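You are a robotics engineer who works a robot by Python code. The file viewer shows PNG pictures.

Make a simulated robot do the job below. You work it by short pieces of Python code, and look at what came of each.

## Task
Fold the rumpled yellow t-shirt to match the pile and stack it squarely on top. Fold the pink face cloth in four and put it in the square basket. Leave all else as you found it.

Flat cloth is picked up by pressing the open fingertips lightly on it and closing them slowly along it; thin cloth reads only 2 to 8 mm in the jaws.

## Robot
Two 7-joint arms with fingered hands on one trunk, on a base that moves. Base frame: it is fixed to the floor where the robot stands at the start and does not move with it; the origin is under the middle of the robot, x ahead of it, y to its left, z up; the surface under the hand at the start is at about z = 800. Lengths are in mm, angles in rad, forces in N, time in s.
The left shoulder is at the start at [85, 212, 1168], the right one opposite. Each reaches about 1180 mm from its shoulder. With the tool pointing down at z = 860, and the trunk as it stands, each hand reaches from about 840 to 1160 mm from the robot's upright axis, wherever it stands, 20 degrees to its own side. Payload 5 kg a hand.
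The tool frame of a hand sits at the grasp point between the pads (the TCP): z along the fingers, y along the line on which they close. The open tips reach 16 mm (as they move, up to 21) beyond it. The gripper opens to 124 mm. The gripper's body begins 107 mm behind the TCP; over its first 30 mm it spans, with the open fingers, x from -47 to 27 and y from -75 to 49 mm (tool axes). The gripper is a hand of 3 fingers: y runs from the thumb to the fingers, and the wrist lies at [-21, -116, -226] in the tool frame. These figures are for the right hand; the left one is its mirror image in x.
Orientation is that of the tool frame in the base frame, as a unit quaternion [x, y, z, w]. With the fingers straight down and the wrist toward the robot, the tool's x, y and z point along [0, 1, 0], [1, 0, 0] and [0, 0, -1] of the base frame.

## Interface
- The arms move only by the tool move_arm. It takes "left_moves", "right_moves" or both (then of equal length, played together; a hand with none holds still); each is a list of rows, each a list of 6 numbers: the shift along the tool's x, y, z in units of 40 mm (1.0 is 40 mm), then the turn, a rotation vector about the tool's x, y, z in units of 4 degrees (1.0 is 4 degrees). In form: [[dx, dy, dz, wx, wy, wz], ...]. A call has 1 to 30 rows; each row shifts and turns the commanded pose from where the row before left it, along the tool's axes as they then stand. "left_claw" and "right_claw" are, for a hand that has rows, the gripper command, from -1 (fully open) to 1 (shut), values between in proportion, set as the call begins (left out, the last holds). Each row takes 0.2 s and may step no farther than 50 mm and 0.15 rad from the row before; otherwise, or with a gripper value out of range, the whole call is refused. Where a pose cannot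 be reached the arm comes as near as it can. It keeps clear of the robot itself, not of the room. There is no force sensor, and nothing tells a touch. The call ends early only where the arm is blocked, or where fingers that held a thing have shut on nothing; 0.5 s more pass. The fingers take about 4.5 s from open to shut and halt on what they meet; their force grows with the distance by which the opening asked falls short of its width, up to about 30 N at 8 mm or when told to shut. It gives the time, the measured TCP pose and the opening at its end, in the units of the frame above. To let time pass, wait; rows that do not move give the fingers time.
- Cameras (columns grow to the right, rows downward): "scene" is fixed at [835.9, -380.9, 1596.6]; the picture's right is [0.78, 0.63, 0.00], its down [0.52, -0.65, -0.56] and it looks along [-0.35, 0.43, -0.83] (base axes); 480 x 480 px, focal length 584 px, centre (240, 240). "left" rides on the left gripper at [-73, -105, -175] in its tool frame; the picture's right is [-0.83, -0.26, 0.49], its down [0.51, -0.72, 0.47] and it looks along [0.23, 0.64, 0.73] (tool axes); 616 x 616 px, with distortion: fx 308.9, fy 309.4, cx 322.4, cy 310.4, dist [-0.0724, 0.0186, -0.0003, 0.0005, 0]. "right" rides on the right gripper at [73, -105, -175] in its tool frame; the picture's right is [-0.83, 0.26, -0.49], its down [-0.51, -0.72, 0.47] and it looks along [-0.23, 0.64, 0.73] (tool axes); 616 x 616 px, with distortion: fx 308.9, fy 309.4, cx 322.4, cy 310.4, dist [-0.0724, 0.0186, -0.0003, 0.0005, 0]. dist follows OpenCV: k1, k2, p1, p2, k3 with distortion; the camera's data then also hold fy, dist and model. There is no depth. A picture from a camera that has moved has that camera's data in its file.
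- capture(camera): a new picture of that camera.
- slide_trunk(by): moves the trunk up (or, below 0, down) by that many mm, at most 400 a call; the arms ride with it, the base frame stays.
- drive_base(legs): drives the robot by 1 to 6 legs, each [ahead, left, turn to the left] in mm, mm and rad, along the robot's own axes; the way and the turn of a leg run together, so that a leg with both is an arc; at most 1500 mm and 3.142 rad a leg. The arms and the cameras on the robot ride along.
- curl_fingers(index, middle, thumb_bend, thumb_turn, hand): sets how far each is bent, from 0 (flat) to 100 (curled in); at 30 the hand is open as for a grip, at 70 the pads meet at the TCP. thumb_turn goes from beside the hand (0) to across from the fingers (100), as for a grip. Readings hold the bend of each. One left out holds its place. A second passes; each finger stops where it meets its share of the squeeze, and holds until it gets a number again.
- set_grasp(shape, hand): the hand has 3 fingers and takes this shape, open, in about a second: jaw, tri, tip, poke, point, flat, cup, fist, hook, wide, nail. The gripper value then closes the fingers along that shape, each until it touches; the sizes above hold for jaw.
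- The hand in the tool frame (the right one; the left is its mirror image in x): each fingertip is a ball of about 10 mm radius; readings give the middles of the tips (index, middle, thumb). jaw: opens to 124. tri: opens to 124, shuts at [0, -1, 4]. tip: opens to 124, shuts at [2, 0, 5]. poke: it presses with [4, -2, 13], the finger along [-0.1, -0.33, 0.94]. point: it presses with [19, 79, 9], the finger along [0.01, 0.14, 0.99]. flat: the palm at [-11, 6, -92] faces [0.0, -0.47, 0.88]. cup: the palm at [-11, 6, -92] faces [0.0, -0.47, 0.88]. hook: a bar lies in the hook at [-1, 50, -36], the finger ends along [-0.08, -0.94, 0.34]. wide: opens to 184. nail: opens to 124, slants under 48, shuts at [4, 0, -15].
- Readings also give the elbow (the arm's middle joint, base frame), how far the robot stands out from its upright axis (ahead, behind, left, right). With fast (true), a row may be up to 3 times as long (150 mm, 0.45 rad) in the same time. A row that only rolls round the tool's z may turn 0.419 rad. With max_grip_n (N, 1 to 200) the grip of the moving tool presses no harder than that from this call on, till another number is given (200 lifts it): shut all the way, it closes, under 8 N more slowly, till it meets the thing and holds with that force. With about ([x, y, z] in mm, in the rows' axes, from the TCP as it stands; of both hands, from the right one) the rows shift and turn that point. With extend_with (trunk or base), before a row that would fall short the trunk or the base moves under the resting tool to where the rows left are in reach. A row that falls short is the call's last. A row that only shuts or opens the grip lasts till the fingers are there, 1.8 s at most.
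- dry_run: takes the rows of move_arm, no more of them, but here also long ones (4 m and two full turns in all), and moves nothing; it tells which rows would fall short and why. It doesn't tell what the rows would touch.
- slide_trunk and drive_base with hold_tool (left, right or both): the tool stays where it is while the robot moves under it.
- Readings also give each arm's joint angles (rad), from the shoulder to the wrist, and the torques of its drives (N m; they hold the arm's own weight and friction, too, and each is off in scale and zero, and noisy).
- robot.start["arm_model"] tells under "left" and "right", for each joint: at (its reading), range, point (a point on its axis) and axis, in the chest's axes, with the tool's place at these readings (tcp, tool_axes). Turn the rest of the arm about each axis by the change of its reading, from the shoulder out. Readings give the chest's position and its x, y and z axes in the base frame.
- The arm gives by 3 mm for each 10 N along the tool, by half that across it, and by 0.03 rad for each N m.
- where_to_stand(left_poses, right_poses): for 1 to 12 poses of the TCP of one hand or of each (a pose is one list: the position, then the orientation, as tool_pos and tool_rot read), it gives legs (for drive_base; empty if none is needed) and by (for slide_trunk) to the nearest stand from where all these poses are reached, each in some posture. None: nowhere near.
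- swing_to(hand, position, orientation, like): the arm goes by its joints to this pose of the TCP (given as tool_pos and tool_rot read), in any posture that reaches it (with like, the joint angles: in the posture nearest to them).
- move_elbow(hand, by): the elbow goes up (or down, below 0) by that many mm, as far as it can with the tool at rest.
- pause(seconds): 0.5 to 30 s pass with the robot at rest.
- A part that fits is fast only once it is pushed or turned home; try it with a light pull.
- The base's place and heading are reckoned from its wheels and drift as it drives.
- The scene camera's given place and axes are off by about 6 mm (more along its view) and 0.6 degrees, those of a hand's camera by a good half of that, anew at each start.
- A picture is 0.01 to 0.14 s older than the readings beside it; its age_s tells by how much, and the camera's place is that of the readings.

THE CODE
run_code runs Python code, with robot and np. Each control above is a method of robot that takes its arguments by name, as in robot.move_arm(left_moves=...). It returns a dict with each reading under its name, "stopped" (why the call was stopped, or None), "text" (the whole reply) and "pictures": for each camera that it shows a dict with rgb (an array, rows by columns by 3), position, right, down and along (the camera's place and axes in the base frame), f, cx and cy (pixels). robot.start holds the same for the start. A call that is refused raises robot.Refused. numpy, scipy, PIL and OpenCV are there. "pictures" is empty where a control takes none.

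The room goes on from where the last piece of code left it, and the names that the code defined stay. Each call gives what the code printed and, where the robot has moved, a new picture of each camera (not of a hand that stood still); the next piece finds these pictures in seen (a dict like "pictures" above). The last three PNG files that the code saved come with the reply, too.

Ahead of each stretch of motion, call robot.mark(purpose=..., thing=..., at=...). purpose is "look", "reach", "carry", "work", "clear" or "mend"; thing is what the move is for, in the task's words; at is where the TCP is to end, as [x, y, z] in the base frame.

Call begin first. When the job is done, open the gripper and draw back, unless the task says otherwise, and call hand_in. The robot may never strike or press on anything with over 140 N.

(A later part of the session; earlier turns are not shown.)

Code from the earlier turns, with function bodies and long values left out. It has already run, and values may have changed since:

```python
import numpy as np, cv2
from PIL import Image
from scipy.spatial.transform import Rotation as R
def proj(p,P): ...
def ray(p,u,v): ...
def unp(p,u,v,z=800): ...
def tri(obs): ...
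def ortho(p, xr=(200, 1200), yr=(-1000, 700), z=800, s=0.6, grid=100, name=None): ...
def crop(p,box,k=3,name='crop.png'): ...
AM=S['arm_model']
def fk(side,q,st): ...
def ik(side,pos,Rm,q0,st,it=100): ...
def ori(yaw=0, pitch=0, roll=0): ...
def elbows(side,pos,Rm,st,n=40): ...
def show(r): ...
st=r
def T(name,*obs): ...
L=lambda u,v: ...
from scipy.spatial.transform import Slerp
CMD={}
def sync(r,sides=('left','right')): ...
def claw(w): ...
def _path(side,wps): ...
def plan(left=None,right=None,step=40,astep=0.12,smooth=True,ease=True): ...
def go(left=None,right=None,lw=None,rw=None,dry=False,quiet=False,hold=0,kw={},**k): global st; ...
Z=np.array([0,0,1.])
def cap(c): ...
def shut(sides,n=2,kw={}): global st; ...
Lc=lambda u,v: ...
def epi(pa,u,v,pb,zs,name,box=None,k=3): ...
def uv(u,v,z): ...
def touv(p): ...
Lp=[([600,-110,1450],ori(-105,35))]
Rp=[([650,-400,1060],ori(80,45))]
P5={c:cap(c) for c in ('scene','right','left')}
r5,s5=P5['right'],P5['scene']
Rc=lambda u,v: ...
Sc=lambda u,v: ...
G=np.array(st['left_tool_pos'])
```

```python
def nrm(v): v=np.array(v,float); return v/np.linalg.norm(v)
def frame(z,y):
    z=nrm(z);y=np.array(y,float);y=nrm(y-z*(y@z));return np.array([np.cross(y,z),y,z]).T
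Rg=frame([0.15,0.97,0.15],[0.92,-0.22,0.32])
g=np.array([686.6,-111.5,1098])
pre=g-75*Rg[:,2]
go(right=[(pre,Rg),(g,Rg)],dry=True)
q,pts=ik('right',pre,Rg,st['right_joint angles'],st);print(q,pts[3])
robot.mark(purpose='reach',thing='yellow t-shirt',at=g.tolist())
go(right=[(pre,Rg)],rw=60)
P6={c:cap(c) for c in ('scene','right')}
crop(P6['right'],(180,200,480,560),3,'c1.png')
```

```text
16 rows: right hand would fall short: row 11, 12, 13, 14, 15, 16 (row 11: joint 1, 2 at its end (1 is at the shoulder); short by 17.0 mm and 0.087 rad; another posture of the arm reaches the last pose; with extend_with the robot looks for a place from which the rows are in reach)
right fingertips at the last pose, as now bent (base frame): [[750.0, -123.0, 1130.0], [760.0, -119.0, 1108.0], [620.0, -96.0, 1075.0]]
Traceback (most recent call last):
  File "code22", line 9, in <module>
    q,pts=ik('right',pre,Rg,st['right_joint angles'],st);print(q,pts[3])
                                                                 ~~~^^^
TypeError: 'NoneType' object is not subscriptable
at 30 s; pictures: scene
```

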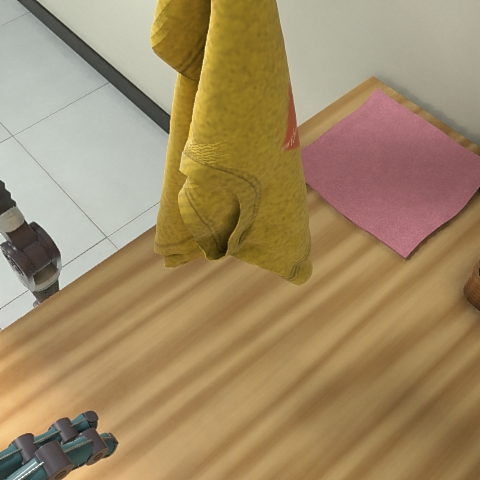

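```python
pre=g-110*Rg[:,2]
E=elbows('right',pre,Rg,st,60)
E=E[np.argsort(E[:,2])];print(E)
print(st['right_joint angles'])
```

```text
[[ 117.46 -448.46  848.95    0.62    0.01   -0.22    1.73    1.65   -0.65    0.07]
 [ 120.93 -330.73  860.04    0.59   -0.25    0.02    1.73    1.43   -0.93    0.06]
 [ 123.23 -314.24  864.79    0.6    -0.29    0.06    1.73    1.4    -0.98    0.05]
 [ 128.26 -285.34  875.18    0.6    -0.36    0.13    1.73    1.35   -1.05    0.03]
 [ 131.02 -272.46  880.76    0.61   -0.4     0.16    1.73    1.33   -1.08    0.02]
 [ 131.5  -270.61  881.64    0.61   -0.4     0.17    1.73    1.33   -1.09    0.02]
 [ 139.39 -581.51  884.02    0.74    0.3    -0.54    1.73   -1.03    0.32    2.99]
 [ 141.06 -586.97  886.78    0.75    0.32   -0.55    1.73   -0.99    0.31    2.97]
 [ 147.13 -605.74  897.18    0.78    0.36   -0.61    1.73   -0.84    0.27    2.85]
 [ 154.43 -625.17  909.76    0.81    0.4    -0.67    1.73   -0.62    0.23    2.67]
 [ 177.83 -672.56  950.69    0.93    0.51   -0.87    1.73    0.27    0.2     1.9 ]
 [ 178.24 -673.16  951.36    0.93    0.51   -0.87    1.73   -2.86   -0.2    -1.26]
 [ 178.37 -673.45  951.65    0.93    0.51   -0.87    1.73   -2.86   -0.2    -1.26]
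 [ 178.71 -673.92  952.19    0.93    0.51   -0.87    1.73   -2.85   -0.2    -1.27]
 [ 178.89 -674.22  952.51    0.93    0.51   -0.87    1.73   -2.84   -0.2    -1.28]
 [ 179.13 -674.71  953.      0.93    0.51   -0.88    1.73    0.31    0.2     1.86]
 [ 180.51 -677.06  955.54    0.94    0.52   -0.89    1.73    0.36    0.2     1.82]
 [ 180.67 -677.1   955.67    0.94    0.52   -0.89    1.73   -2.78   -0.2    -1.33]
 [ 181.13 -677.81  956.47    0.94    0.52   -0.89    1.73   -2.76   -0.2    -1.34]
 [ 181.09 -677.95  956.55    0.94    0.52   -0.89    1.73   -2.76   -0.2    -1.34]
 [ 191.67 -693.23  975.26    1.      0.56   -0.98    1.73    0.68    0.24    1.54]
 [ 197.68 -700.77  985.89    1.03    0.57   -1.02    1.73    0.81    0.26    1.44]
 [ 204.49 -708.56  998.05    1.07    0.59   -1.08    1.73    0.92    0.29    1.35]
 [ 229.8  -730.56 1043.65    1.21    0.64   -1.28    1.73    1.21    0.41    1.16]
 [ 353.25 -704.89 1270.5     1.91    0.52   -2.25    1.73    1.79    1.05    1.09]
 [ 359.58 -696.95 1282.39    1.94    0.5    -2.3     1.73   -1.33   -1.08   -2.04]
 [ 361.33 -694.59 1285.69    1.95    0.49   -2.31    1.73    1.82    1.09    1.1 ]
 [ 370.08 -681.66 1302.44    1.99    0.46   -2.38    1.73    1.86    1.15    1.12]
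 [ 376.65 -670.56 1314.51    2.02    0.43   -2.43    1.73   -1.26   -1.19   -2.01]]
[-0.885, 2.47, 0.66, 1.511, 0.656, 1.005, 0.867]
at 30 s; pictures: none, as the robot has not moved
```

```python
def quat(Rm): return [float(x) for x in R.from_matrix(Rm).as_quat()]
robot.mark(purpose='reach',thing='yellow t-shirt',at=pre.tolist())
try:
    st=robot.swing_to(hand='right',position=pre.tolist(),orientation=quat(Rg),like=[1.3,0.65,-1.4,1.73,1.3,0.48,1.1])
    show(st);print(st['text'][:300]);sync(st,['right'])
except robot.Refused as e: print('refused',e)
```

```text
refused it found no way there; nothing moved
at 30 s; pictures: scene
```

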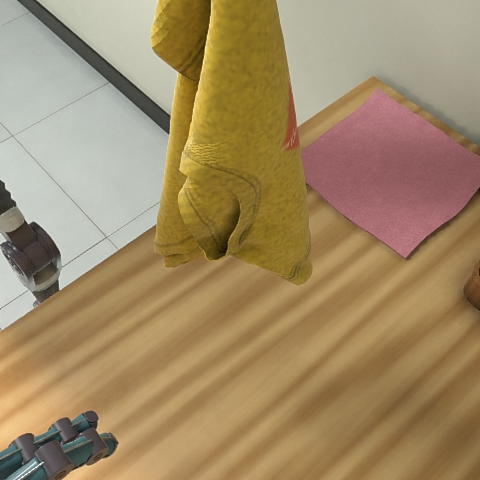

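```python
q0=np.array(st['right_joint angles']);qT=np.array([1.3,0.65,-1.4,1.73,1.3,0.48,1.1])
def jpath(side,qa,qb,n=15):
    o=[fk(side,qa+(qb-qa)*t,st) for t in np.linspace(0,1,n)]
    Ps=np.array([x[0] for x in o]);El=np.array([x[2][3] for x in o])
    d=Ps[-1]-Ps[0];tt=np.clip((Ps-Ps[0])@d/(d@d),0,1)
    dev=np.linalg.norm(Ps-Ps[0]-tt[:,None]*d,axis=1).max()
    return Ps,El,dev,min(Ps[0,2],Ps[-1,2])-Ps[:,2].min(),np.linalg.norm(np.diff(Ps,axis=0),axis=1).sum()
Ps,El,dev,sink,ln=jpath('right',q0,qT);print(Ps.round(),dev,sink,ln)
Rm_=Slerp([0,1],R.from_matrix([CMD['right'][1],Rg]))(0.6).as_matrix()
res=[]
for p in [(450,-480,1120),(480,-480,1120),(420,-450,1120),(450,-520,1120),(500,-450,1100),(450,-430,1120)]:
    for qs in ([0.9,1.2,-1.0,2.2,1.2,0.6,0.9],[0.5,1.4,-0.6,2.2,1.2,0.6,0.9],[1.2,1.0,-1.3,2.2,1.2,0.6,0.9]):
        q,pts=ik('right',np.array(p,float),Rm_,qs,st)
        if q is None: continue
        Ps,El,dev,sink,ln=jpath('right',q0,q)
        print(p,q.round(2),pts[3].round(),round(dev),round(sink),round(ln))
```

```text
[[ 651. -400. 1060.]
 [ 662. -521. 1097.]
 [ 651. -632. 1128.]
 [ 624. -728. 1147.]
 [ 589. -803. 1149.]
 [ 556. -853. 1133.]
 [ 533. -876. 1102.]
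 [ 527. -870. 1062.]
 [ 539. -835. 1023.]
 [ 566. -773.  993.]
 [ 604. -687.  979.]
 [ 641. -581.  984.]
 [ 669. -462. 1007.]
 [ 679. -336. 1042.]
 [ 665. -211. 1081.]] 491.86412871189896 81.8686572295868 1297.3722389909449
(450, -480, 1120) [ 1.16  1.35 -1.22  2.    0.39  0.8   1.63] [  -0. -897. 1214.] 269 0 715
(450, -480, 1120) [ 0.86  1.3  -0.87  2.    0.26  0.77  1.75] [ -14. -890. 1180.] 240 0 648
(450, -480, 1120) [ 1.44  1.36 -1.53  2.    0.49  0.83  1.55] [  11. -900. 1239.] 295 0 779
(480, -480, 1120) [ 1.22  1.29 -1.24  1.94  0.37  0.79  1.67] [  23. -893. 1203.] 287 0 751
(480, -480, 1120) [ 0.95  1.25 -0.93  1.94  0.22  0.77  1.8 ] [  10. -885. 1167.] 261 0 692
(480, -480, 1120) [ 1.47  1.3  -1.54  1.94  0.48  0.82  1.57] [  36. -896. 1232.] 312 0 810
(420, -450, 1120) [ 1.12  1.37 -1.21  2.1   0.44  0.74  1.54] [ -13. -899. 1218.] 278 0 699
(420, -450, 1120) [ 0.8   1.33 -0.85  2.1   0.3   0.71  1.66] [ -28. -892. 1185.] 248 0 630
(420, -450, 1120) [ 1.4   1.38 -1.53  2.1   0.52  0.77  1.46] [  -1. -902. 1240.] 305 0 764
(450, -520, 1120) [ 1.15  1.38 -1.21  1.94  0.37  0.88  1.67] [ -12. -900. 1224.] 240 0 700
(450, -520, 1120) [ 0.83  1.33 -0.82  1.94  0.25  0.86  1.78] [ -25. -893. 1190.] 208 0 626
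(450, -520, 1120) [ 1.44  1.39 -1.53  1.94  0.45  0.91  1.6 ] [  -2. -902. 1246.] 269 0 769
(500, -450, 1100) [ 1.24  1.21 -1.29  1.91  0.38  0.75  1.62] [  53. -883. 1183.] 330 0 807
(500, -450, 1100) [ 1.02  1.18 -1.01  1.91  0.22  0.73  1.76] [  39. -875. 1147.] 308 0 759
(500, -450, 1100) [ 1.46  1.23 -1.56  1.91  0.51  0.79  1.52] [  68. -887. 1214.] 351 0 858
(450, -430, 1120) [ 1.18  1.3  -1.25  2.06  0.43  0.69  1.56] [  19. -892. 1199.] 309 0 743
(450, -430, 1120) [ 0.92  1.26 -0.94  2.06  0.27  0.66  1.7 ] [   4. -885. 1164.] 284 0 686
(450, -430, 1120) [ 1.43  1.31 -1.53  2.06  0.54  0.73  1.46] [  32. -896. 1227.] 332 0 800
at 30 s; pictures: none, as the robot has not moved
```

```python
pm=np.array([460,-550,1120.])
q,pts=ik('right',pm,Rm_,[0.9,1.2,-1.0,2.2,1.2,0.6,0.9],st);print(q,pts[3],jpath('right',q0,q)[2:])
robot.mark(purpose='reach',thing='yellow t-shirt',at=pre.tolist())
try:
    st=robot.swing_to(hand='right',position=pm.tolist(),orientation=quat(Rm_),like=[float(x) for x in q])
    show(st);sync(st,['right'])
    pre=g-75*Rg[:,2]
    go(right=[(g-150*Rg[:,2],Rg),(pre,Rg),(g,Rg)],dry=True)
except robot.Refused as e: print('refused',e)
```

```text
[ 1.16  1.38 -1.2   1.87  0.35  0.94  1.72] [ -11.35 -899.94 1225.01] (np.float64(225.17986676438156), np.float64(0.0), np.float64(704.6571090256757))
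refused it found no way there; nothing moved
at 30 s; pictures: scene
```

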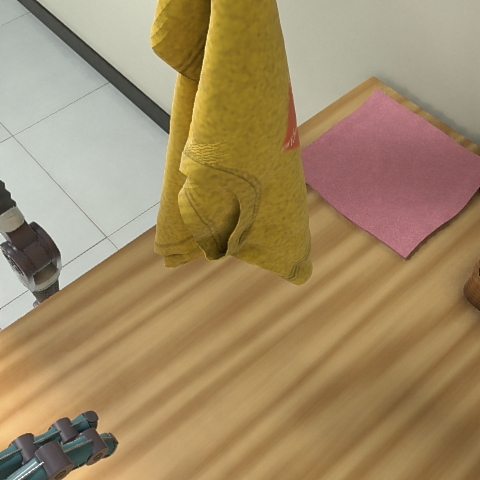

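```python
from scipy.optimize import minimize
rg=np.array(AM['right']['range'])
def cost(q):
    Ps,El,dev,sink,ln=jpath('right',q0,q,9)
    T_,R_,pts,_=fk('right',q,st)
    ang=np.linalg.norm(R.from_matrix(R_@Rg.T).as_rotvec())
    return ln+np.linalg.norm(T_-pre)+80*ang+5*max(0,dev-150)+5*max(0,sink-10)+3000*max(0,q[1]-1.3)+1500*max(0,0.6-q[0])+5*max(0,1050-Ps[:,2].min())
best=None
for qs in ([0.8,1.3,-0.8,1.9,0.25,0.86,1.7],[0.7,1.25,-0.6,2.3,1.0,0.6,1.0]):
    o=minimize(cost,qs,method='Powell',bounds=[(a+.15,b-.15) for a,b in rg],options=dict(maxfev=2500))
    T_,R_,pts,_=fk('right',o.x,st);print(o.x.round(2),round(o.fun),T_.round(),pts[3].round(),R_[:,2],R_[:,1],jpath('right',q0,o.x)[2:])
    if best is None or o.fun<best.fun: best=o
print(jpath('right',q0,best.x)[0].round())
```

```text
[ 0.6   1.3  -0.43  2.04  0.25  0.42  2.42] 896 [ 519. -543. 1198.] [ -43. -889. 1172.] [0.17 0.98 0.04] [ 0.95 -0.18  0.24] (np.float64(152.3988149279957), np.float64(0.0), np.float64(509.8578835111393))
[ 0.6   1.3  -0.14  2.18 -0.9   0.68  2.85] 938 [ 453. -502. 1197.] [ -43. -891. 1182.] [ 0.11  0.72 -0.68] [0.76 0.39 0.53] (np.float64(144.8679846505448), np.float64(0.0), np.float64(483.1992896877244))
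[[ 651. -400. 1060.]
 [ 645. -464. 1083.]
 [ 633. -522. 1105.]
 [ 617. -572. 1124.]
 [ 597. -615. 1139.]
 [ 576. -648. 1150.]
 [ 556. -672. 1157.]
 [ 538. -687. 1161.]
 [ 523. -691. 1161.]
 [ 513. -687. 1161.]
 [ 508. -673. 1161.]
 [ 507. -652. 1164.]
 [ 510. -622. 1170.]
 [ 514. -586. 1181.]
 [ 519. -543. 1198.]]
at 30 s; pictures: none, as the robot has not moved
```

```python
q=best.x;T_,R_,pts,_=fk('right',q,st)
robot.mark(purpose='reach',thing='yellow t-shirt',at=pre.tolist())
try:
    st=robot.swing_to(hand='right',position=T_.tolist(),orientation=quat(R_),like=[float(x) for x in q])
    show(st);sync(st,['right'])
    pre=g-75*Rg[:,2]
    go(right=[(g-170*Rg[:,2]+[-20,0,20],Rg),(pre,Rg),(g,Rg)],dry=True)
except robot.Refused as e: print('refused',e)
```

```text
left pos [600.3, -109.6, 1450.0] z [-0.15 -0.56 -0.82] y [-0.21 -0.79  0.57] w 0.0 elb [422.9, 257.0, 1241.1] q [ 1.67  0.78 -0.49  1.54  2.31 -1.56 -0.64]
right pos [519.0, -543.8, 1197.6] z [0.18 0.98 0.04] y [ 0.95 -0.18  0.24] w 123.8 elb [30.1, -896.9, 1373.1] q [-0.52  1.87  0.38  2.04  1.15  0.77  1.7 ]
stopped None clock 32.7 chest [-22.8, -215.1, 1309.9] base [-58.8, -209.9, -0.151]
14 rows: right hand would fall short: row 10, 11, 12, 13, 14 (row 10: joint 1, 2 at its end (1 is at the shoulder); short by 24.0 mm and 0.0 rad; another posture of the arm reaches the last pose; with extend_with the robot looks for a place from which the rows are in reach)
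right fingertips at the last pose, as now bent (base frame): [[749.0, -121.0, 1129.0], [758.0, -118.0, 1106.0], [619.0, -95.0, 1074.0]]
at 33 s; pictures: scene, right
```

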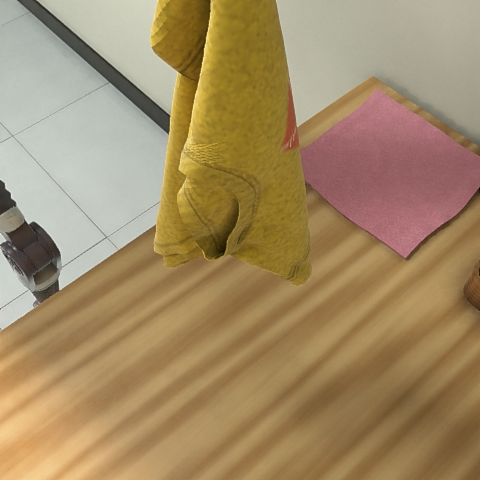

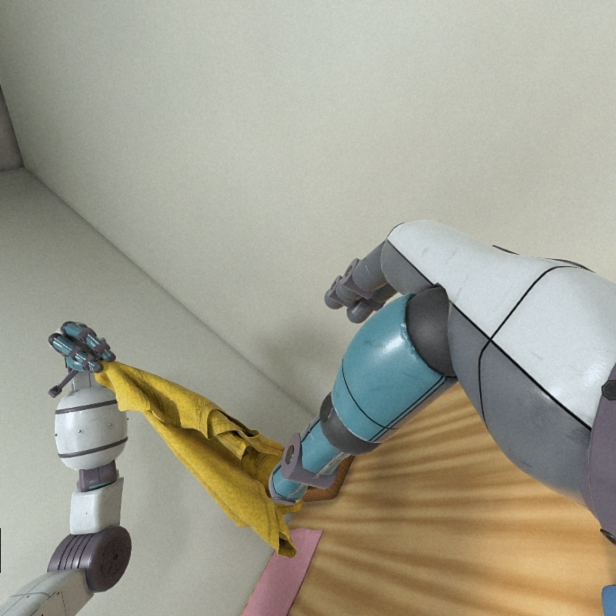

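```python
q0=np.array(st['right_joint angles'])
for d in (110,160,220):
  for qs in ([1.3,0.65,-1.4,1.73,1.3,0.48,1.1],[0.93,0.51,-0.87,1.73,0.3,0.2,1.9],[0.7,0.2,-0.3,1.73,1.7,-0.5,0.1],[1.03,0.57,-1.02,1.73,0.8,0.26,1.44]):
    q,pts=ik('right',g-d*Rg[:,2],Rg,qs,st)
    print(d,q.round(2),pts[3].round(),np.round(jpath('right',q0,q)[2:]))
```

```text
110 [ 1.3   0.66 -1.39  1.73  1.32  0.48  1.11] [ 244. -738. 1069.] [190.  42. 759.]
110 [ 0.93  0.51 -0.87  1.73  0.28  0.2   1.88] [ 178. -673.  952.] [184.  66. 731.]
110 [ 0.65  0.12 -0.33  1.73  1.77 -0.53  0.04] [ 122. -498.  856.] [296. 150. 967.]
110 [ 1.03  0.57 -1.02  1.73  0.8   0.26  1.44] [ 197. -700.  986.] [188.  57. 747.]
160 [ 1.32  0.74 -1.44  1.73  1.24  0.54  1.23] [ 225. -768. 1090.] [184.  27. 694.]
160 [ 0.92  0.6  -0.87  1.73  0.3   0.26  1.92] [ 159. -708.  967.] [176.  46. 668.]
160 [ 0.63  0.17 -0.27  1.73  1.84 -0.58  0.01] [ 108. -520.  855.] [295. 133. 916.]
160 [ 1.06  0.67 -1.07  1.73  0.8   0.34  1.51] [ 182. -738. 1011.] [180.  38. 682.]
220 [ 1.35  0.83 -1.5   1.72  1.14  0.61  1.37] [ 201. -797. 1113.] [180.  15. 628.]
220 [ 0.92  0.7  -0.87  1.72  0.32  0.35  1.96] [ 137. -745.  988.] [170.  28. 602.]
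220 [ 0.61  0.22 -0.2   1.72  1.93 -0.65 -0.03] [  92. -548.  857.] [298. 114. 863.]
220 [ 1.09  0.78 -1.13  1.72  0.79  0.44  1.6 ] [ 163. -777. 1042.] [175.  21. 615.]
at 33 s; pictures: none, as the robot has not moved
```

```python
pre=g-110*Rg[:,2]
robot.mark(purpose='reach',thing='yellow t-shirt',at=pre.tolist())
try:
    st=robot.swing_to(hand='right',position=pre.tolist(),orientation=quat(Rg),like=[1.25,0.65,-1.33,1.73,1.26,0.45,1.14])
    show(st);sync(st,['right'])
    go(right=[(g,Rg)],dry=True)
except robot.Refused as e: print('refused',e)
```

```text
left pos [600.2, -109.8, 1450.1] z [-0.15 -0.56 -0.82] y [-0.21 -0.79  0.57] w 0.0 elb [422.9, 257.0, 1241.1] q [ 1.67  0.78 -0.49  1.54  2.31 -1.56 -0.65]
right pos [669.6, -219.2, 1081.2] z [0.15 0.98 0.15] y [ 0.92 -0.19  0.33] w 123.8 elb [368.0, -684.0, 1298.0] q [ 1.98  0.46 -2.36  1.72  1.85  1.14  1.11]
stopped None clock 41.7 chest [-23.1, -215.3, 1310.3] base [-58.9, -209.9, -0.151]
4 rows: every row is in reach
right fingertips at the last pose, as now bent (base frame): [[750.0, -122.0, 1130.0], [760.0, -119.0, 1107.0], [620.0, -95.0, 1075.0]]
at 42 s; pictures: scene, right
```

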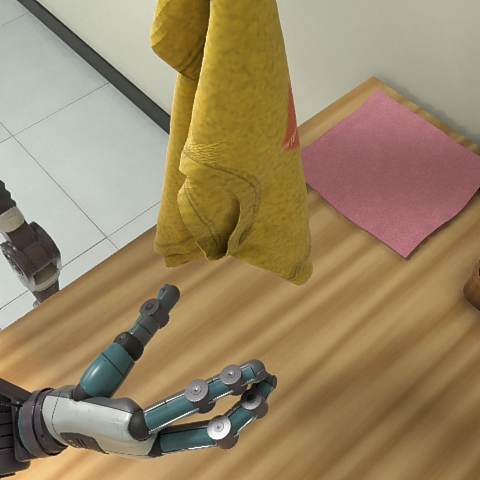

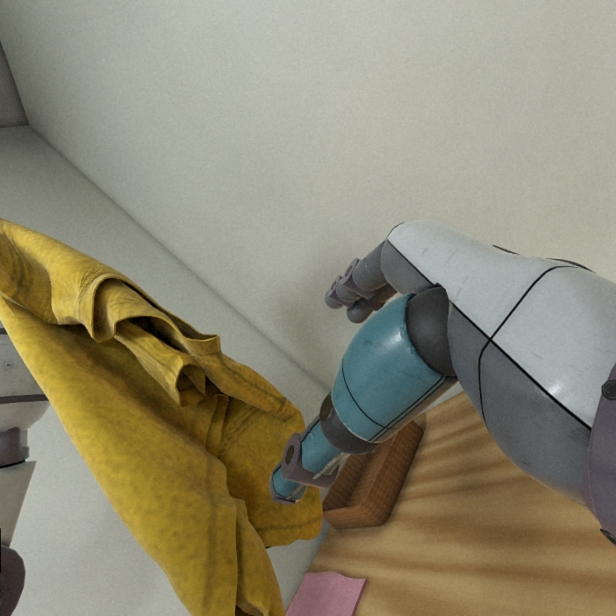

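```python
P6=dict(seen);r6,s6=P6['right'],P6['scene']
def tips(side,r=None):
    r=r or st; Rm=R.from_quat(r[side+'_tool_rot']).as_matrix();return np.array(r[side+'_tool_pos'])+np.array(r[side+'_fingertips'])@Rm.T
def mark(p,pts,box,k,name):
    im=cv2.resize(np.ascontiguousarray(p['rgb'][box[1]:box[3],box[0]:box[2]]),None,fx=k,fy=k,interpolation=cv2.INTER_CUBIC)
    for i,X in enumerate(pts):
        q=proj(p,X)
        if np.isnan(q).any(): continue
        q=((q-box[:2]+.5)*k).astype(int);cv2.drawMarker(im,tuple(q.tolist()),(0,0,255),0,10,1);cv2.putText(im,str(i),(int(q[0])+4,int(q[1])-4),0,.5,(0,0,255),1)
    Image.fromarray(im).save(name)
pts=[g,[700,-113,1073],[690,-126,1090],[652,-184,1159],*tips('right')]
mark(r6,pts,(150,250,400,560),3,'c1.png');mark(s6,pts,(130,190,340,430),4,'c2.png')
```

```text
at 42 s; pictures: c1.png, c2.png
```

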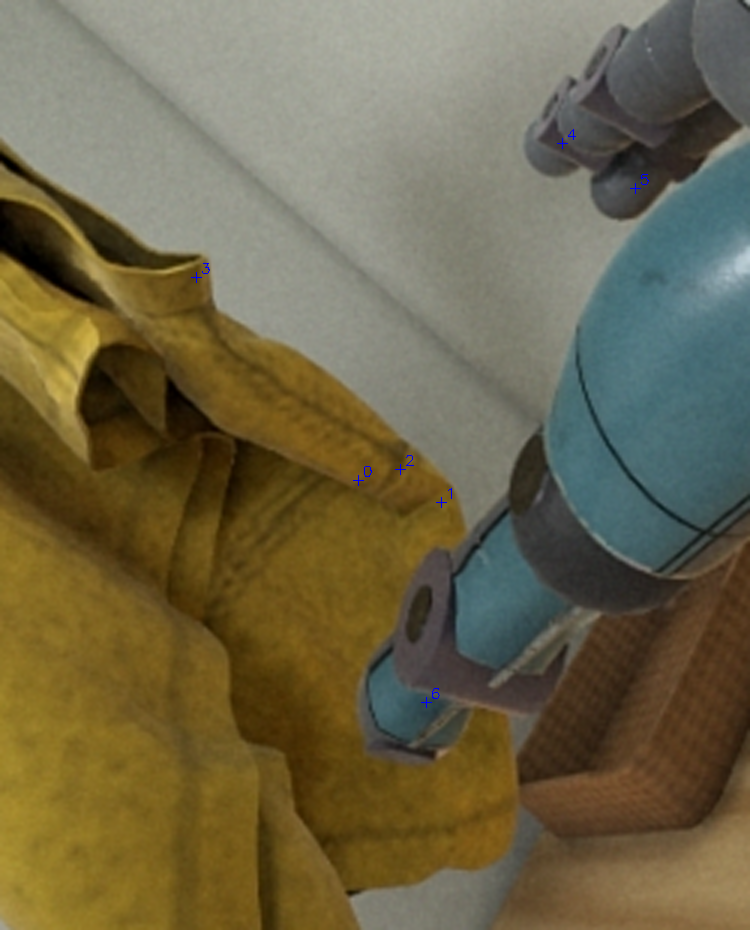

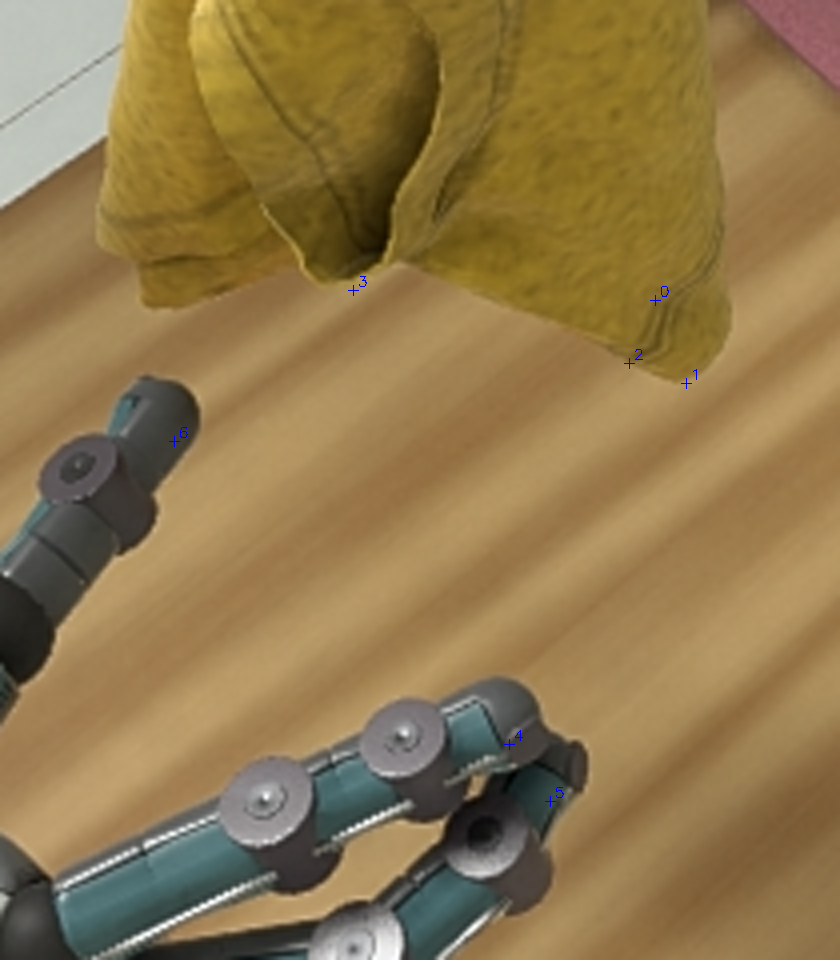

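```python
R6=lambda u,v:(r6,150+u/3-.3,250+v/3-.3)
T('seam RR',Rc(690,800),R6(405,452))
T('collar RR',Rc(760,545),R6(203,258))
T('seam +scene corr',Rc(690,800),R6(405,452),(s6,130+(622+15)/4-.4,190+(355+25)/4-.4))
T('seam R6+scene corr',R6(405,452),(s6,130+(622+15)/4-.4,190+(355+25)/4-.4))
```

```text
seam RR [ 691. -134. 1091.] [1.5, 1.5]
collar RR [ 650. -195. 1157.] [0.5, 0.5]
seam +scene corr [ 694. -129. 1090.] [1.8, 1.8, 0.8]
seam R6+scene corr [ 694. -129. 1092.] [0.7, 0.7]
at 42 s; pictures: none, as the robot has not moved
```

```python
g=np.array([691,-113,1099.])
robot.mark(purpose='reach',thing='yellow t-shirt',at=g.tolist())
go(right=[(g,Rg)],rw=44,step=14)
P7={c:cap(c) for c in ('scene','right')}
crop(P7['right'],(200,260,440,500),4,'c1.png');crop(P7['scene'],(200,200,370,350),5,'c2.png')
```

```text
right err [0.7 0.1 0. ] [-0.  -0.1 -0.1]
left pos [600.4, -109.7, 1450.0] z [-0.15 -0.56 -0.82] y [-0.21 -0.79  0.57] w 0.0 elb [422.2, 256.8, 1241.0] q [ 1.67  0.78 -0.49  1.54  2.31 -1.56 -0.65]
right pos [691.7, -112.9, 1099.0] z [0.15 0.98 0.15] y [ 0.92 -0.19  0.33] w 42.9 elb [386.0, -644.0, 1240.0] q [ 1.83  0.38 -2.09  1.66  1.9   0.96  0.95]
stopped None clock 44.0 chest [-23.0, -215.3, 1310.5] base [-58.8, -210.0, -0.151]
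at 44 s; pictures: scene, right, c1.png, c2.png
```

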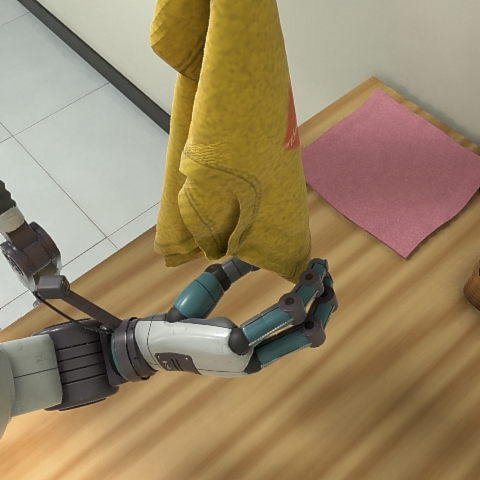

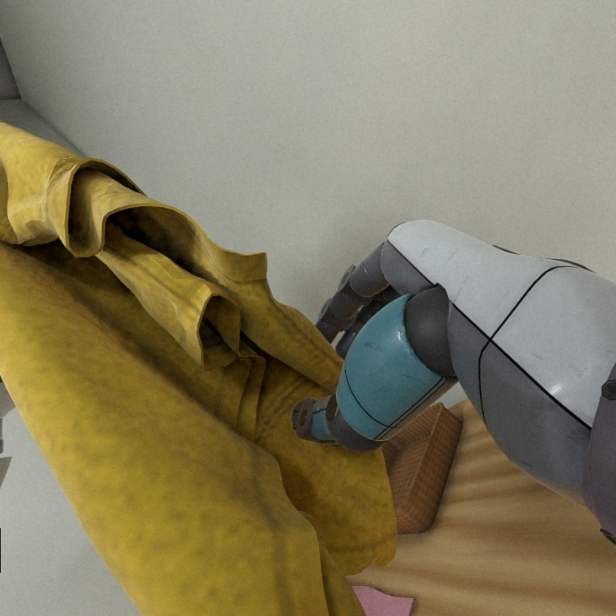

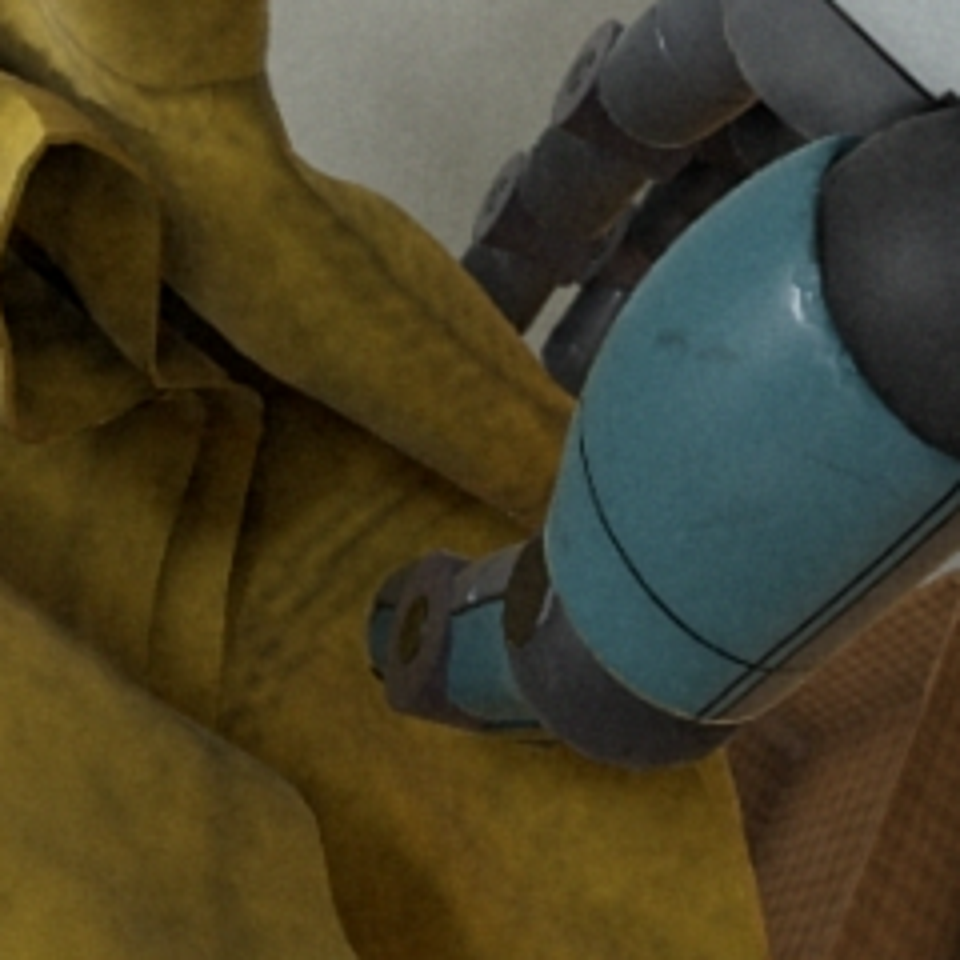

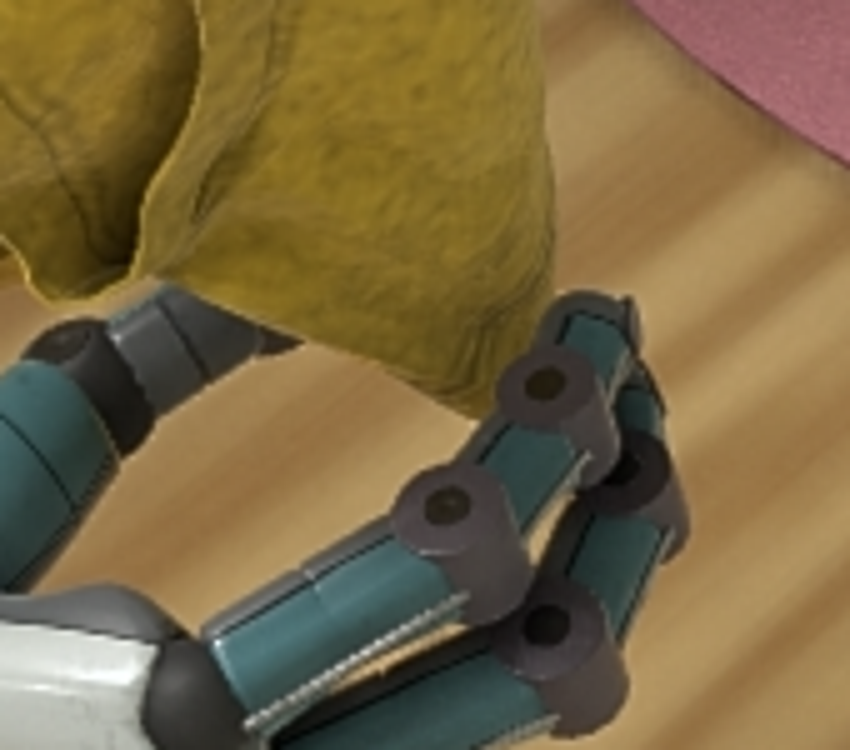

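```python
robot.mark(purpose='reach',thing='yellow t-shirt',at=g.tolist())
shut(['right'])
Rend=ori(0,30)
sl=Slerp([0,1],R.from_matrix([Rg,Rend]))
Lp=[([610,20,1370],ori(-100,35)),([630,80,1240],ori(-90,35))]
Rp=[([700,-240,1200],sl(0.45).as_matrix()),([685,-215,1380],sl(0.9).as_matrix())]
go(Lp,Rp,dry=True)
robot.mark(purpose='work',thing='yellow t-shirt',at=[685,-215,1380])
go(Lp,Rp,step=30,astep=0.1)
```

```text
stopped None [('right', 0.0, [[9.1, 3.6, 6.0], [-14.3, 3.4, 3.8], [0.1, -11.2, 4.1]])] 46.7
14 rows: every row is in reach
left fingertips at the last pose, as now bent (base frame): [[620.0, 75.0, 1237.0], [646.0, 75.0, 1239.0], [633.0, 86.0, 1231.0]]
right fingertips at the last pose, as now bent (base frame): [[691.0, -205.0, 1379.0], [691.0, -229.0, 1375.0], [678.0, -215.0, 1371.0]]
left err [-0.3  0.5 -0.1] [-0.2  0.2 -0.2]
right err [ 1.3  1.1 -0.6] [0.1 0.1 0.2]
left pos [629.7, 80.5, 1239.9] z [-0.   -0.58 -0.82] y [-0.   -0.82  0.58] w 0.0 elb [261.3, 388.0, 1165.1] q [ 1.09  1.13 -0.27  1.58  2.37 -1.47 -1.02]
right pos [686.3, -213.9, 1379.4] z [ 0.5   0.17 -0.85] y [ 0.87 -0.03  0.5 ] w 0.0 elb [406.1, -588.0, 1211.9] q [ 1.69  0.24 -0.8   1.95  0.46 -1.67  0.98]
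stopped None clock 52.7 chest [-22.6, -215.4, 1309.5] base [-58.9, -209.9, -0.151]
at 53 s; pictures: scene, right, left
```

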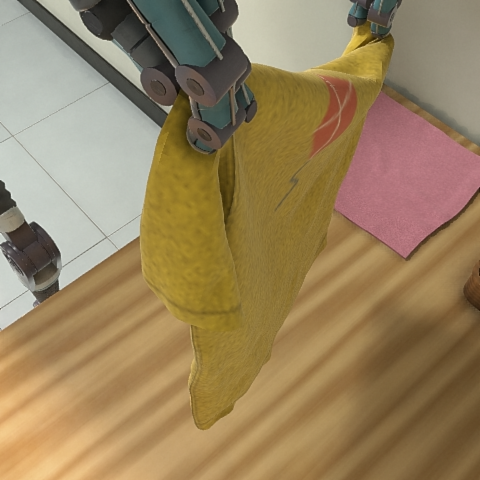

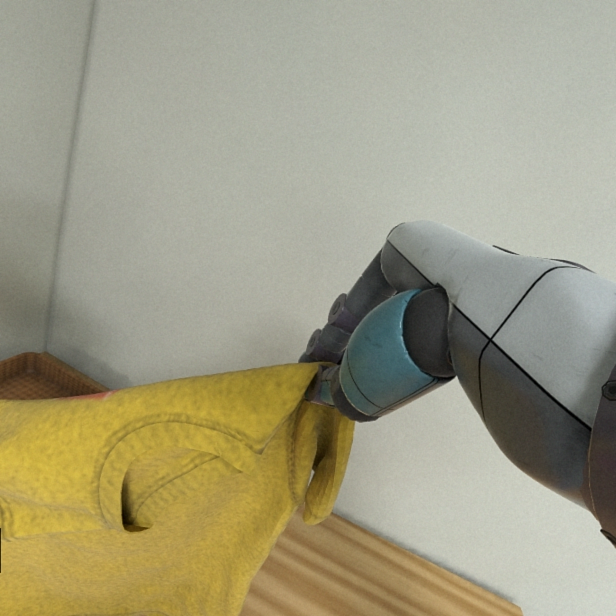

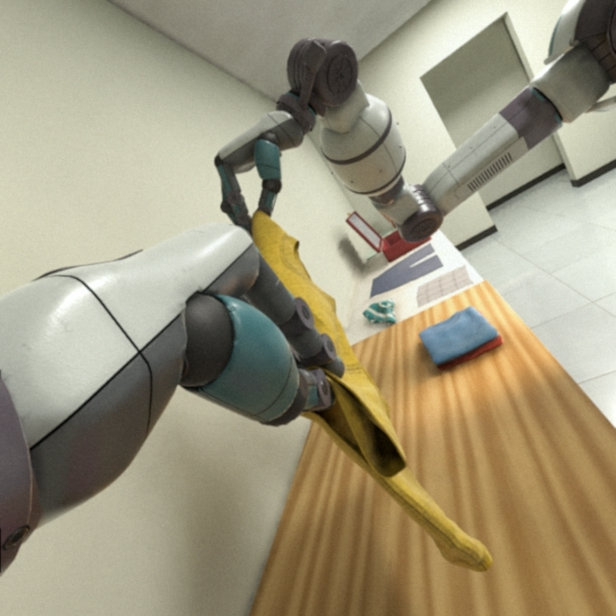

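```python
P8={c:cap(c) for c in ('scene','right','left')}
crop(P8['scene'],(120,0,420,440),2,'c1.png');crop(P8['left'],(220,190,520,590),3,'c2.png')
s8,r8,l8=P8['scene'],P8['right'],P8['left']
T('hemR',(s8,204,429),(l8,488,568))
T('collar near R',(r8,262,455),(l8,297,245))
print(unp(s8,325,245,950),unp(s8,325,245,900))
```

```text
hemR [ 643. -177.  573.] [41.1, 41.1]
collar near R [ 648. -195. 1321.] [6.3, 6.3]
[657.1   19.34 950.  ] [643.27  50.29 900.  ]
at 55 s; pictures: c1.png, c2.png
```

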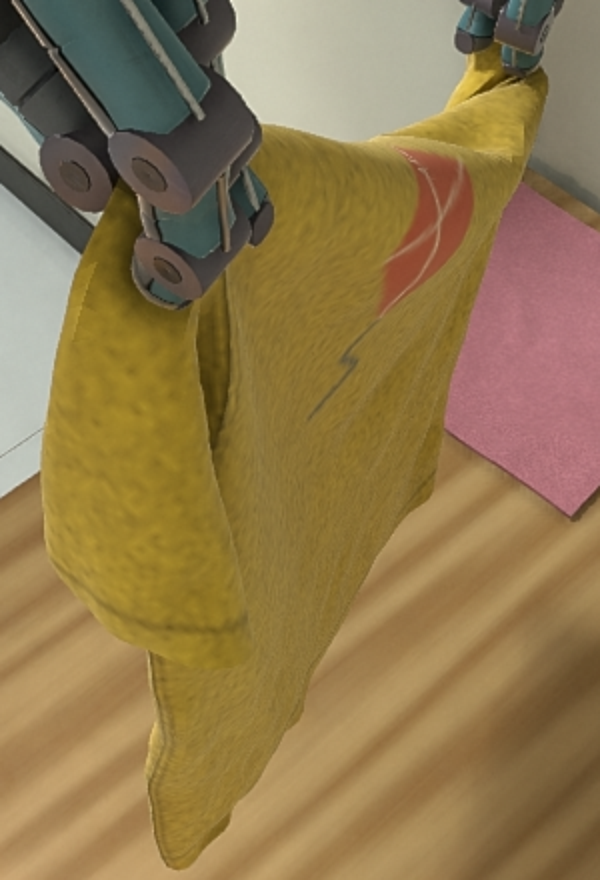

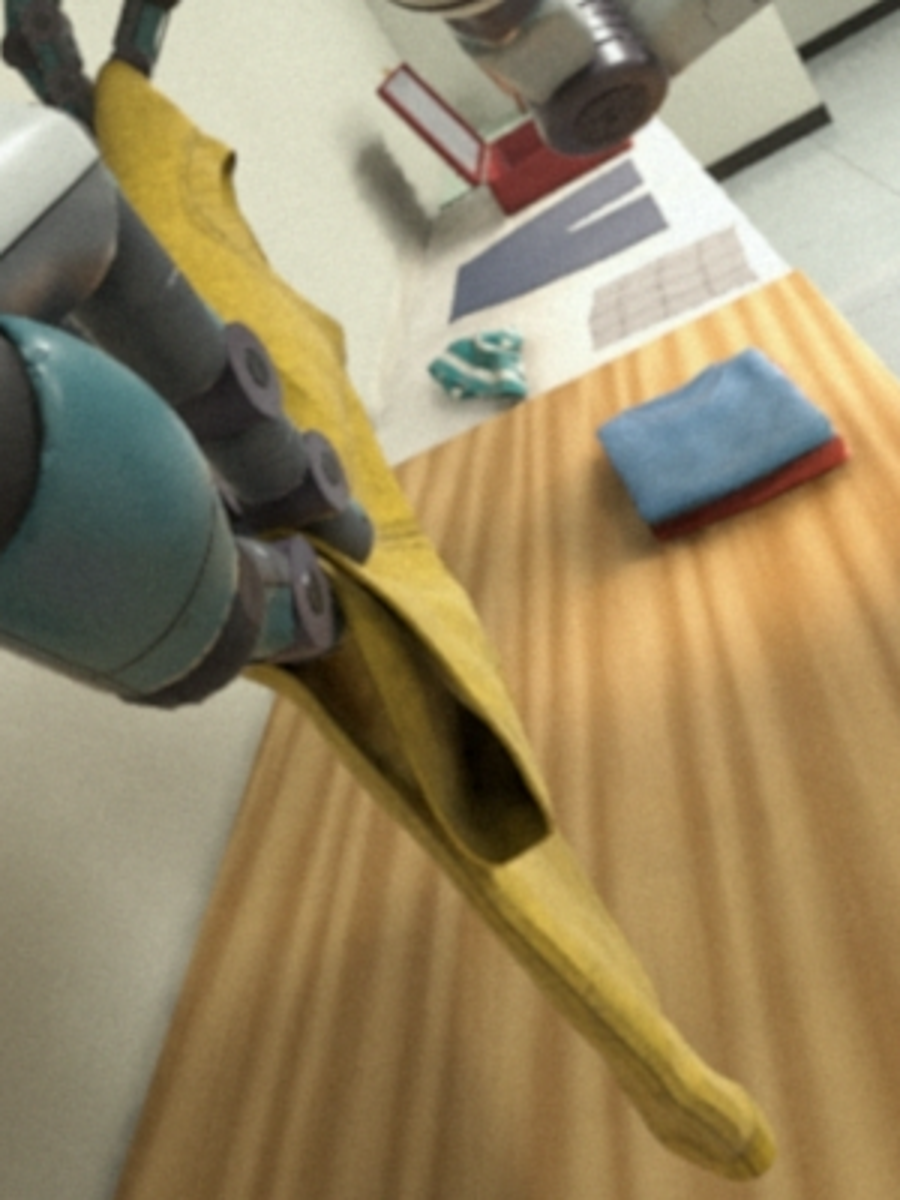

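```python
HL=T('hemL',(s8,336,249),(l8,474,581))
Lt=np.array(st['left_tool_pos']);Rt=np.array(st['right_tool_pos'])
n=nrm(np.cross(Lt-Rt,Z))
def onplane(p,u,v,p0,n): d=ray(p,u,v);return p['position']+d*((p0-p['position'])@n)/(d@n)
for nm,u,v in [('hemL',336,249),('hemR',208,433),('sleeveR',240,332),('print tip',274,210)]:
    print(nm,onplane(s8,u,v,Rt,n).round())
print(np.linalg.norm(Lt-Rt),Lt,Rt)
```

```text
hemL [653.  45. 909.] [9.7, 9.7]
hemL [613. 169. 716.]
hemR [ 696. -263.  947.]
sleeveR [ 682. -190. 1065.]
print tip [ 670. -129. 1193.]
330.6586911000525 [ 629.7   80.5 1239.9] [ 686.3 -213.9 1379.4]
at 55 s; pictures: none, as the robot has not moved
```

```python
def pair(cu,cv,ang,zl,zr,half=165):
    d=np.array([np.cos(np.radians(ang)),np.sin(np.radians(ang))])*half
    return uv(cu-d[0],cv-d[1],zl),uv(cu+d[0],cv+d[1],zr)
print(touv(CMD['left'][0]),touv(CMD['right'][0]))
A=[pair(655,-100,-45,1225,1365,158),pair(650,-260,-18,1205,1348,162),pair(650,-370,0,1195,1338,164)]
Lp=[(A[0][0],ori(-90,32)),(A[1][0],ori(-92,30)),(A[2][0],ori(-95,28))]
Rp=[(A[0][1],ori(20,28)),(A[1][1],ori(42,24)),(A[2][1],ori(55,20))]
Lp2=[(uv(486,-345,1125),ori(-95,28)),(uv(486,-10,828),ori(-95,25)),(uv(486,-5,826),ori(-95,25))]
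Rp2=[(uv(814,-345,1268),ori(55,20)),(uv(814,0,965),ori(50,17)),(uv(814,130,828),ori(45,15))]
go(Lp+Lp2,Rp+Rp2,dry=True,smooth=False)
def track(side,wps,n=6):
    q=np.array(st[side+'_joint angles']);ps,Rs=_path(side,wps);sl=Slerp(range(len(ps)),Rs)
    for i in range(len(ps)-1):
        for t in np.linspace(0,1,n+1)[1:]:
            q2,pts=ik(side,ps[i]*(1-t)+ps[i+1]*t,sl(i+t).as_matrix(),q,st)
            if q2 is None: print(side,'no ik',i,t);return
            q=q2
        print(side,i,q.round(2),'elbow',touv(pts[3]).round(),'wrist',touv(pts[5]).round())
track('left',Lp+Lp2);track('right',Rp+Rp2)
print(proj(l8,[835.9,-380.9,1596.6]))
```

```text
[ 610.35  175.44 1240.  ] [ 709.83 -107.67 1380.  ]
34 rows: every row is in reach
left fingertips at the last pose, as now bent (base frame): [[468.0, -84.0, 823.0], [494.0, -86.0, 824.0], [482.0, -72.0, 819.0]]
right fingertips at the last pose, as now bent (base frame): [[821.0, 15.0, 824.0], [837.0, -3.0, 825.0], [818.0, -2.0, 821.0]]
left 0 [ 1.03  1.14 -0.33  2.01  2.24 -1.15 -0.79] elbow [ 185.  426. 1159.] wrist [ 531.  230. 1355.]
left 1 [ 1.28  0.86 -0.68  2.25  1.77 -0.97 -0.3 ] elbow [ 308.  343. 1124.] wrist [ 492.    4. 1342.]
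left 2 [ 1.43  0.53 -0.91  2.18  1.45 -0.98 -0.05] elbow [ 414.  213. 1116.] wrist [ 493. -161. 1340.]
left 3 [ 1.31  0.61 -0.93  2.2   1.44 -0.92 -0.17] elbow [ 373.  246. 1080.] wrist [ 493. -136. 1270.]
left 4 [ 0.67  1.12 -0.74  1.89  2.13 -0.88 -1.42] elbow [ 126.  414. 1090.] wrist [494. 191. 984.]
left 5 [ 0.67  1.12 -0.73  1.89  2.13 -0.88 -1.44] elbow [ 125.  415. 1091.] wrist [494. 196. 982.]
right 0 [ 1.64  0.46 -0.69  1.85  0.81 -1.39  0.51] elbow [ 458. -619. 1202.] wrist [ 595. -331. 1510.]
right 1 [ 1.62  0.55 -0.58  1.58  1.34 -1.31 -0.12] elbow [ 434. -664. 1202.] wrist [ 696. -477. 1507.]
right 2 [ 1.67  0.56 -0.55  1.36  1.57 -1.46 -0.46] elbow [ 438. -665. 1221.] wrist [ 751. -546. 1510.]
right 3 [ 1.55  0.56 -0.56  1.43  1.53 -1.38 -0.47] elbow [ 426. -665. 1176.] wrist [ 751. -521. 1440.]
right 4 [ 1.32  0.13 -0.9   1.3   0.99 -0.93 -0.23] elbow [ 432. -464. 1045.] wrist [ 741. -162. 1147.]
right 5 [ 1.28 -0.15 -0.98  0.89  0.8  -0.7  -0.18] elbow [ 413. -329. 1033.] wrist [ 731.  -20. 1016.]
[157.19 172.56]
at 55 s; pictures: scene
```

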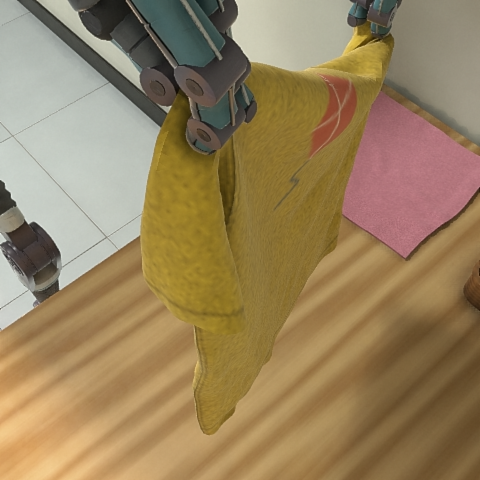

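```python
robot.mark(purpose='work',thing='yellow t-shirt',at=Rp[-1][0].tolist())
go(Lp,Rp,step=32,astep=0.1,hold=2)
```

```text
left err [ 0.1 -0.6  1. ] [-0.2 -0.   0.2]
right err [ 1.1  0.4 -0.6] [ 0.2  0.4 -0.1]
left pos [423.8, -440.6, 1196.0] z [-0.04 -0.47 -0.88] y [-0.07 -0.88  0.47] w 0.0 elb [439.9, 143.9, 1111.1] q [ 1.41  0.52 -0.9   2.18  1.44 -1.   -0.05]
right pos [748.9, -489.8, 1337.4] z [ 0.19  0.28 -0.94] y [0.54 0.77 0.34] w 0.0 elb [331.9, -721.0, 1218.9] q [ 1.66  0.55 -0.53  1.35  1.55 -1.47 -0.46]
stopped None clock 59.6 chest [-23.3, -215.2, 1311.1] base [-58.9, -209.9, -0.151]
at 60 s; pictures: scene, right, left
```

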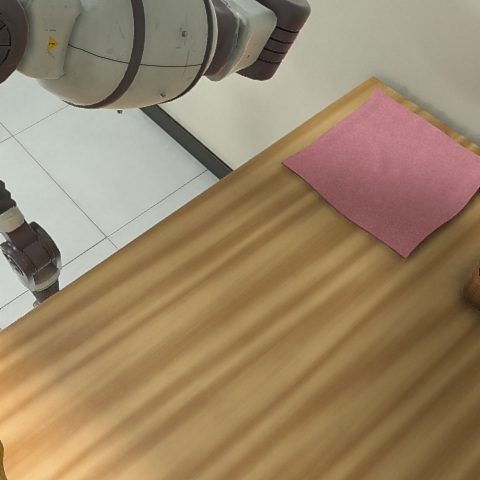

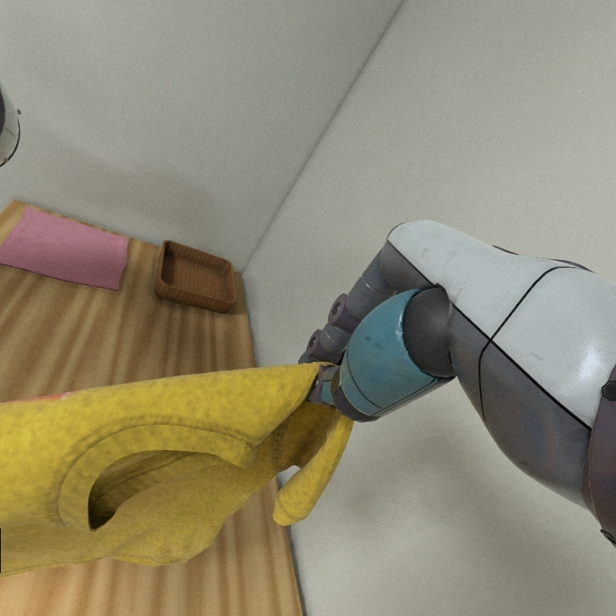

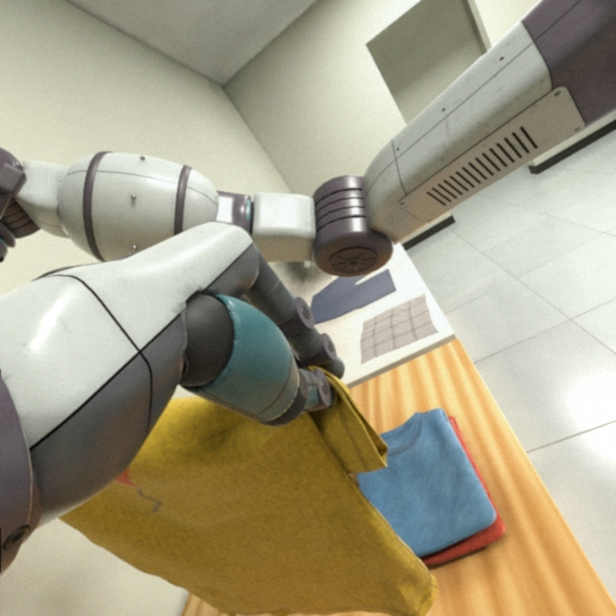

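```python
Lp2=[(uv(486,-342,1125),ori(-95,28)),(uv(486,-5,832),ori(-95,25)),(uv(486,0,828),ori(-95,25))]
Rp2=[(uv(814,-342,1268),ori(55,20)),(uv(814,5,968),ori(50,17)),(uv(814,135,834),ori(45,15))]
robot.mark(purpose='work',thing='yellow t-shirt',at=Rp2[-1][0].tolist())
go(Lp2,Rp2,step=28,astep=0.1,smooth=False)
```

```text
left err [-1.6 -0.1  0.9] [0.2 0.  0.3]
right err [-0.2 -0.6 -0.6] [-0.   0.1  0.1]
left pos [478.7, -74.5, 828.9] z [-0.03 -0.42 -0.91] y [-0.07 -0.9   0.42] w 0.0 elb [180.1, 391.8, 1088.0] q [ 0.63  1.12 -0.69  1.89  2.12 -0.9  -1.43]
right pos [824.9, 8.3, 833.4] z [ 0.18  0.18 -0.97] y [0.68 0.68 0.26] w 0.0 elb [388.9, -414.1, 1084.9] q [ 1.43 -0.09 -1.31  0.88  1.01 -0.56 -0.01]
stopped None clock 65.4 chest [-23.3, -215.5, 1310.8] base [-58.8, -210.0, -0.151]
at 65 s; pictures: scene, right, left
```

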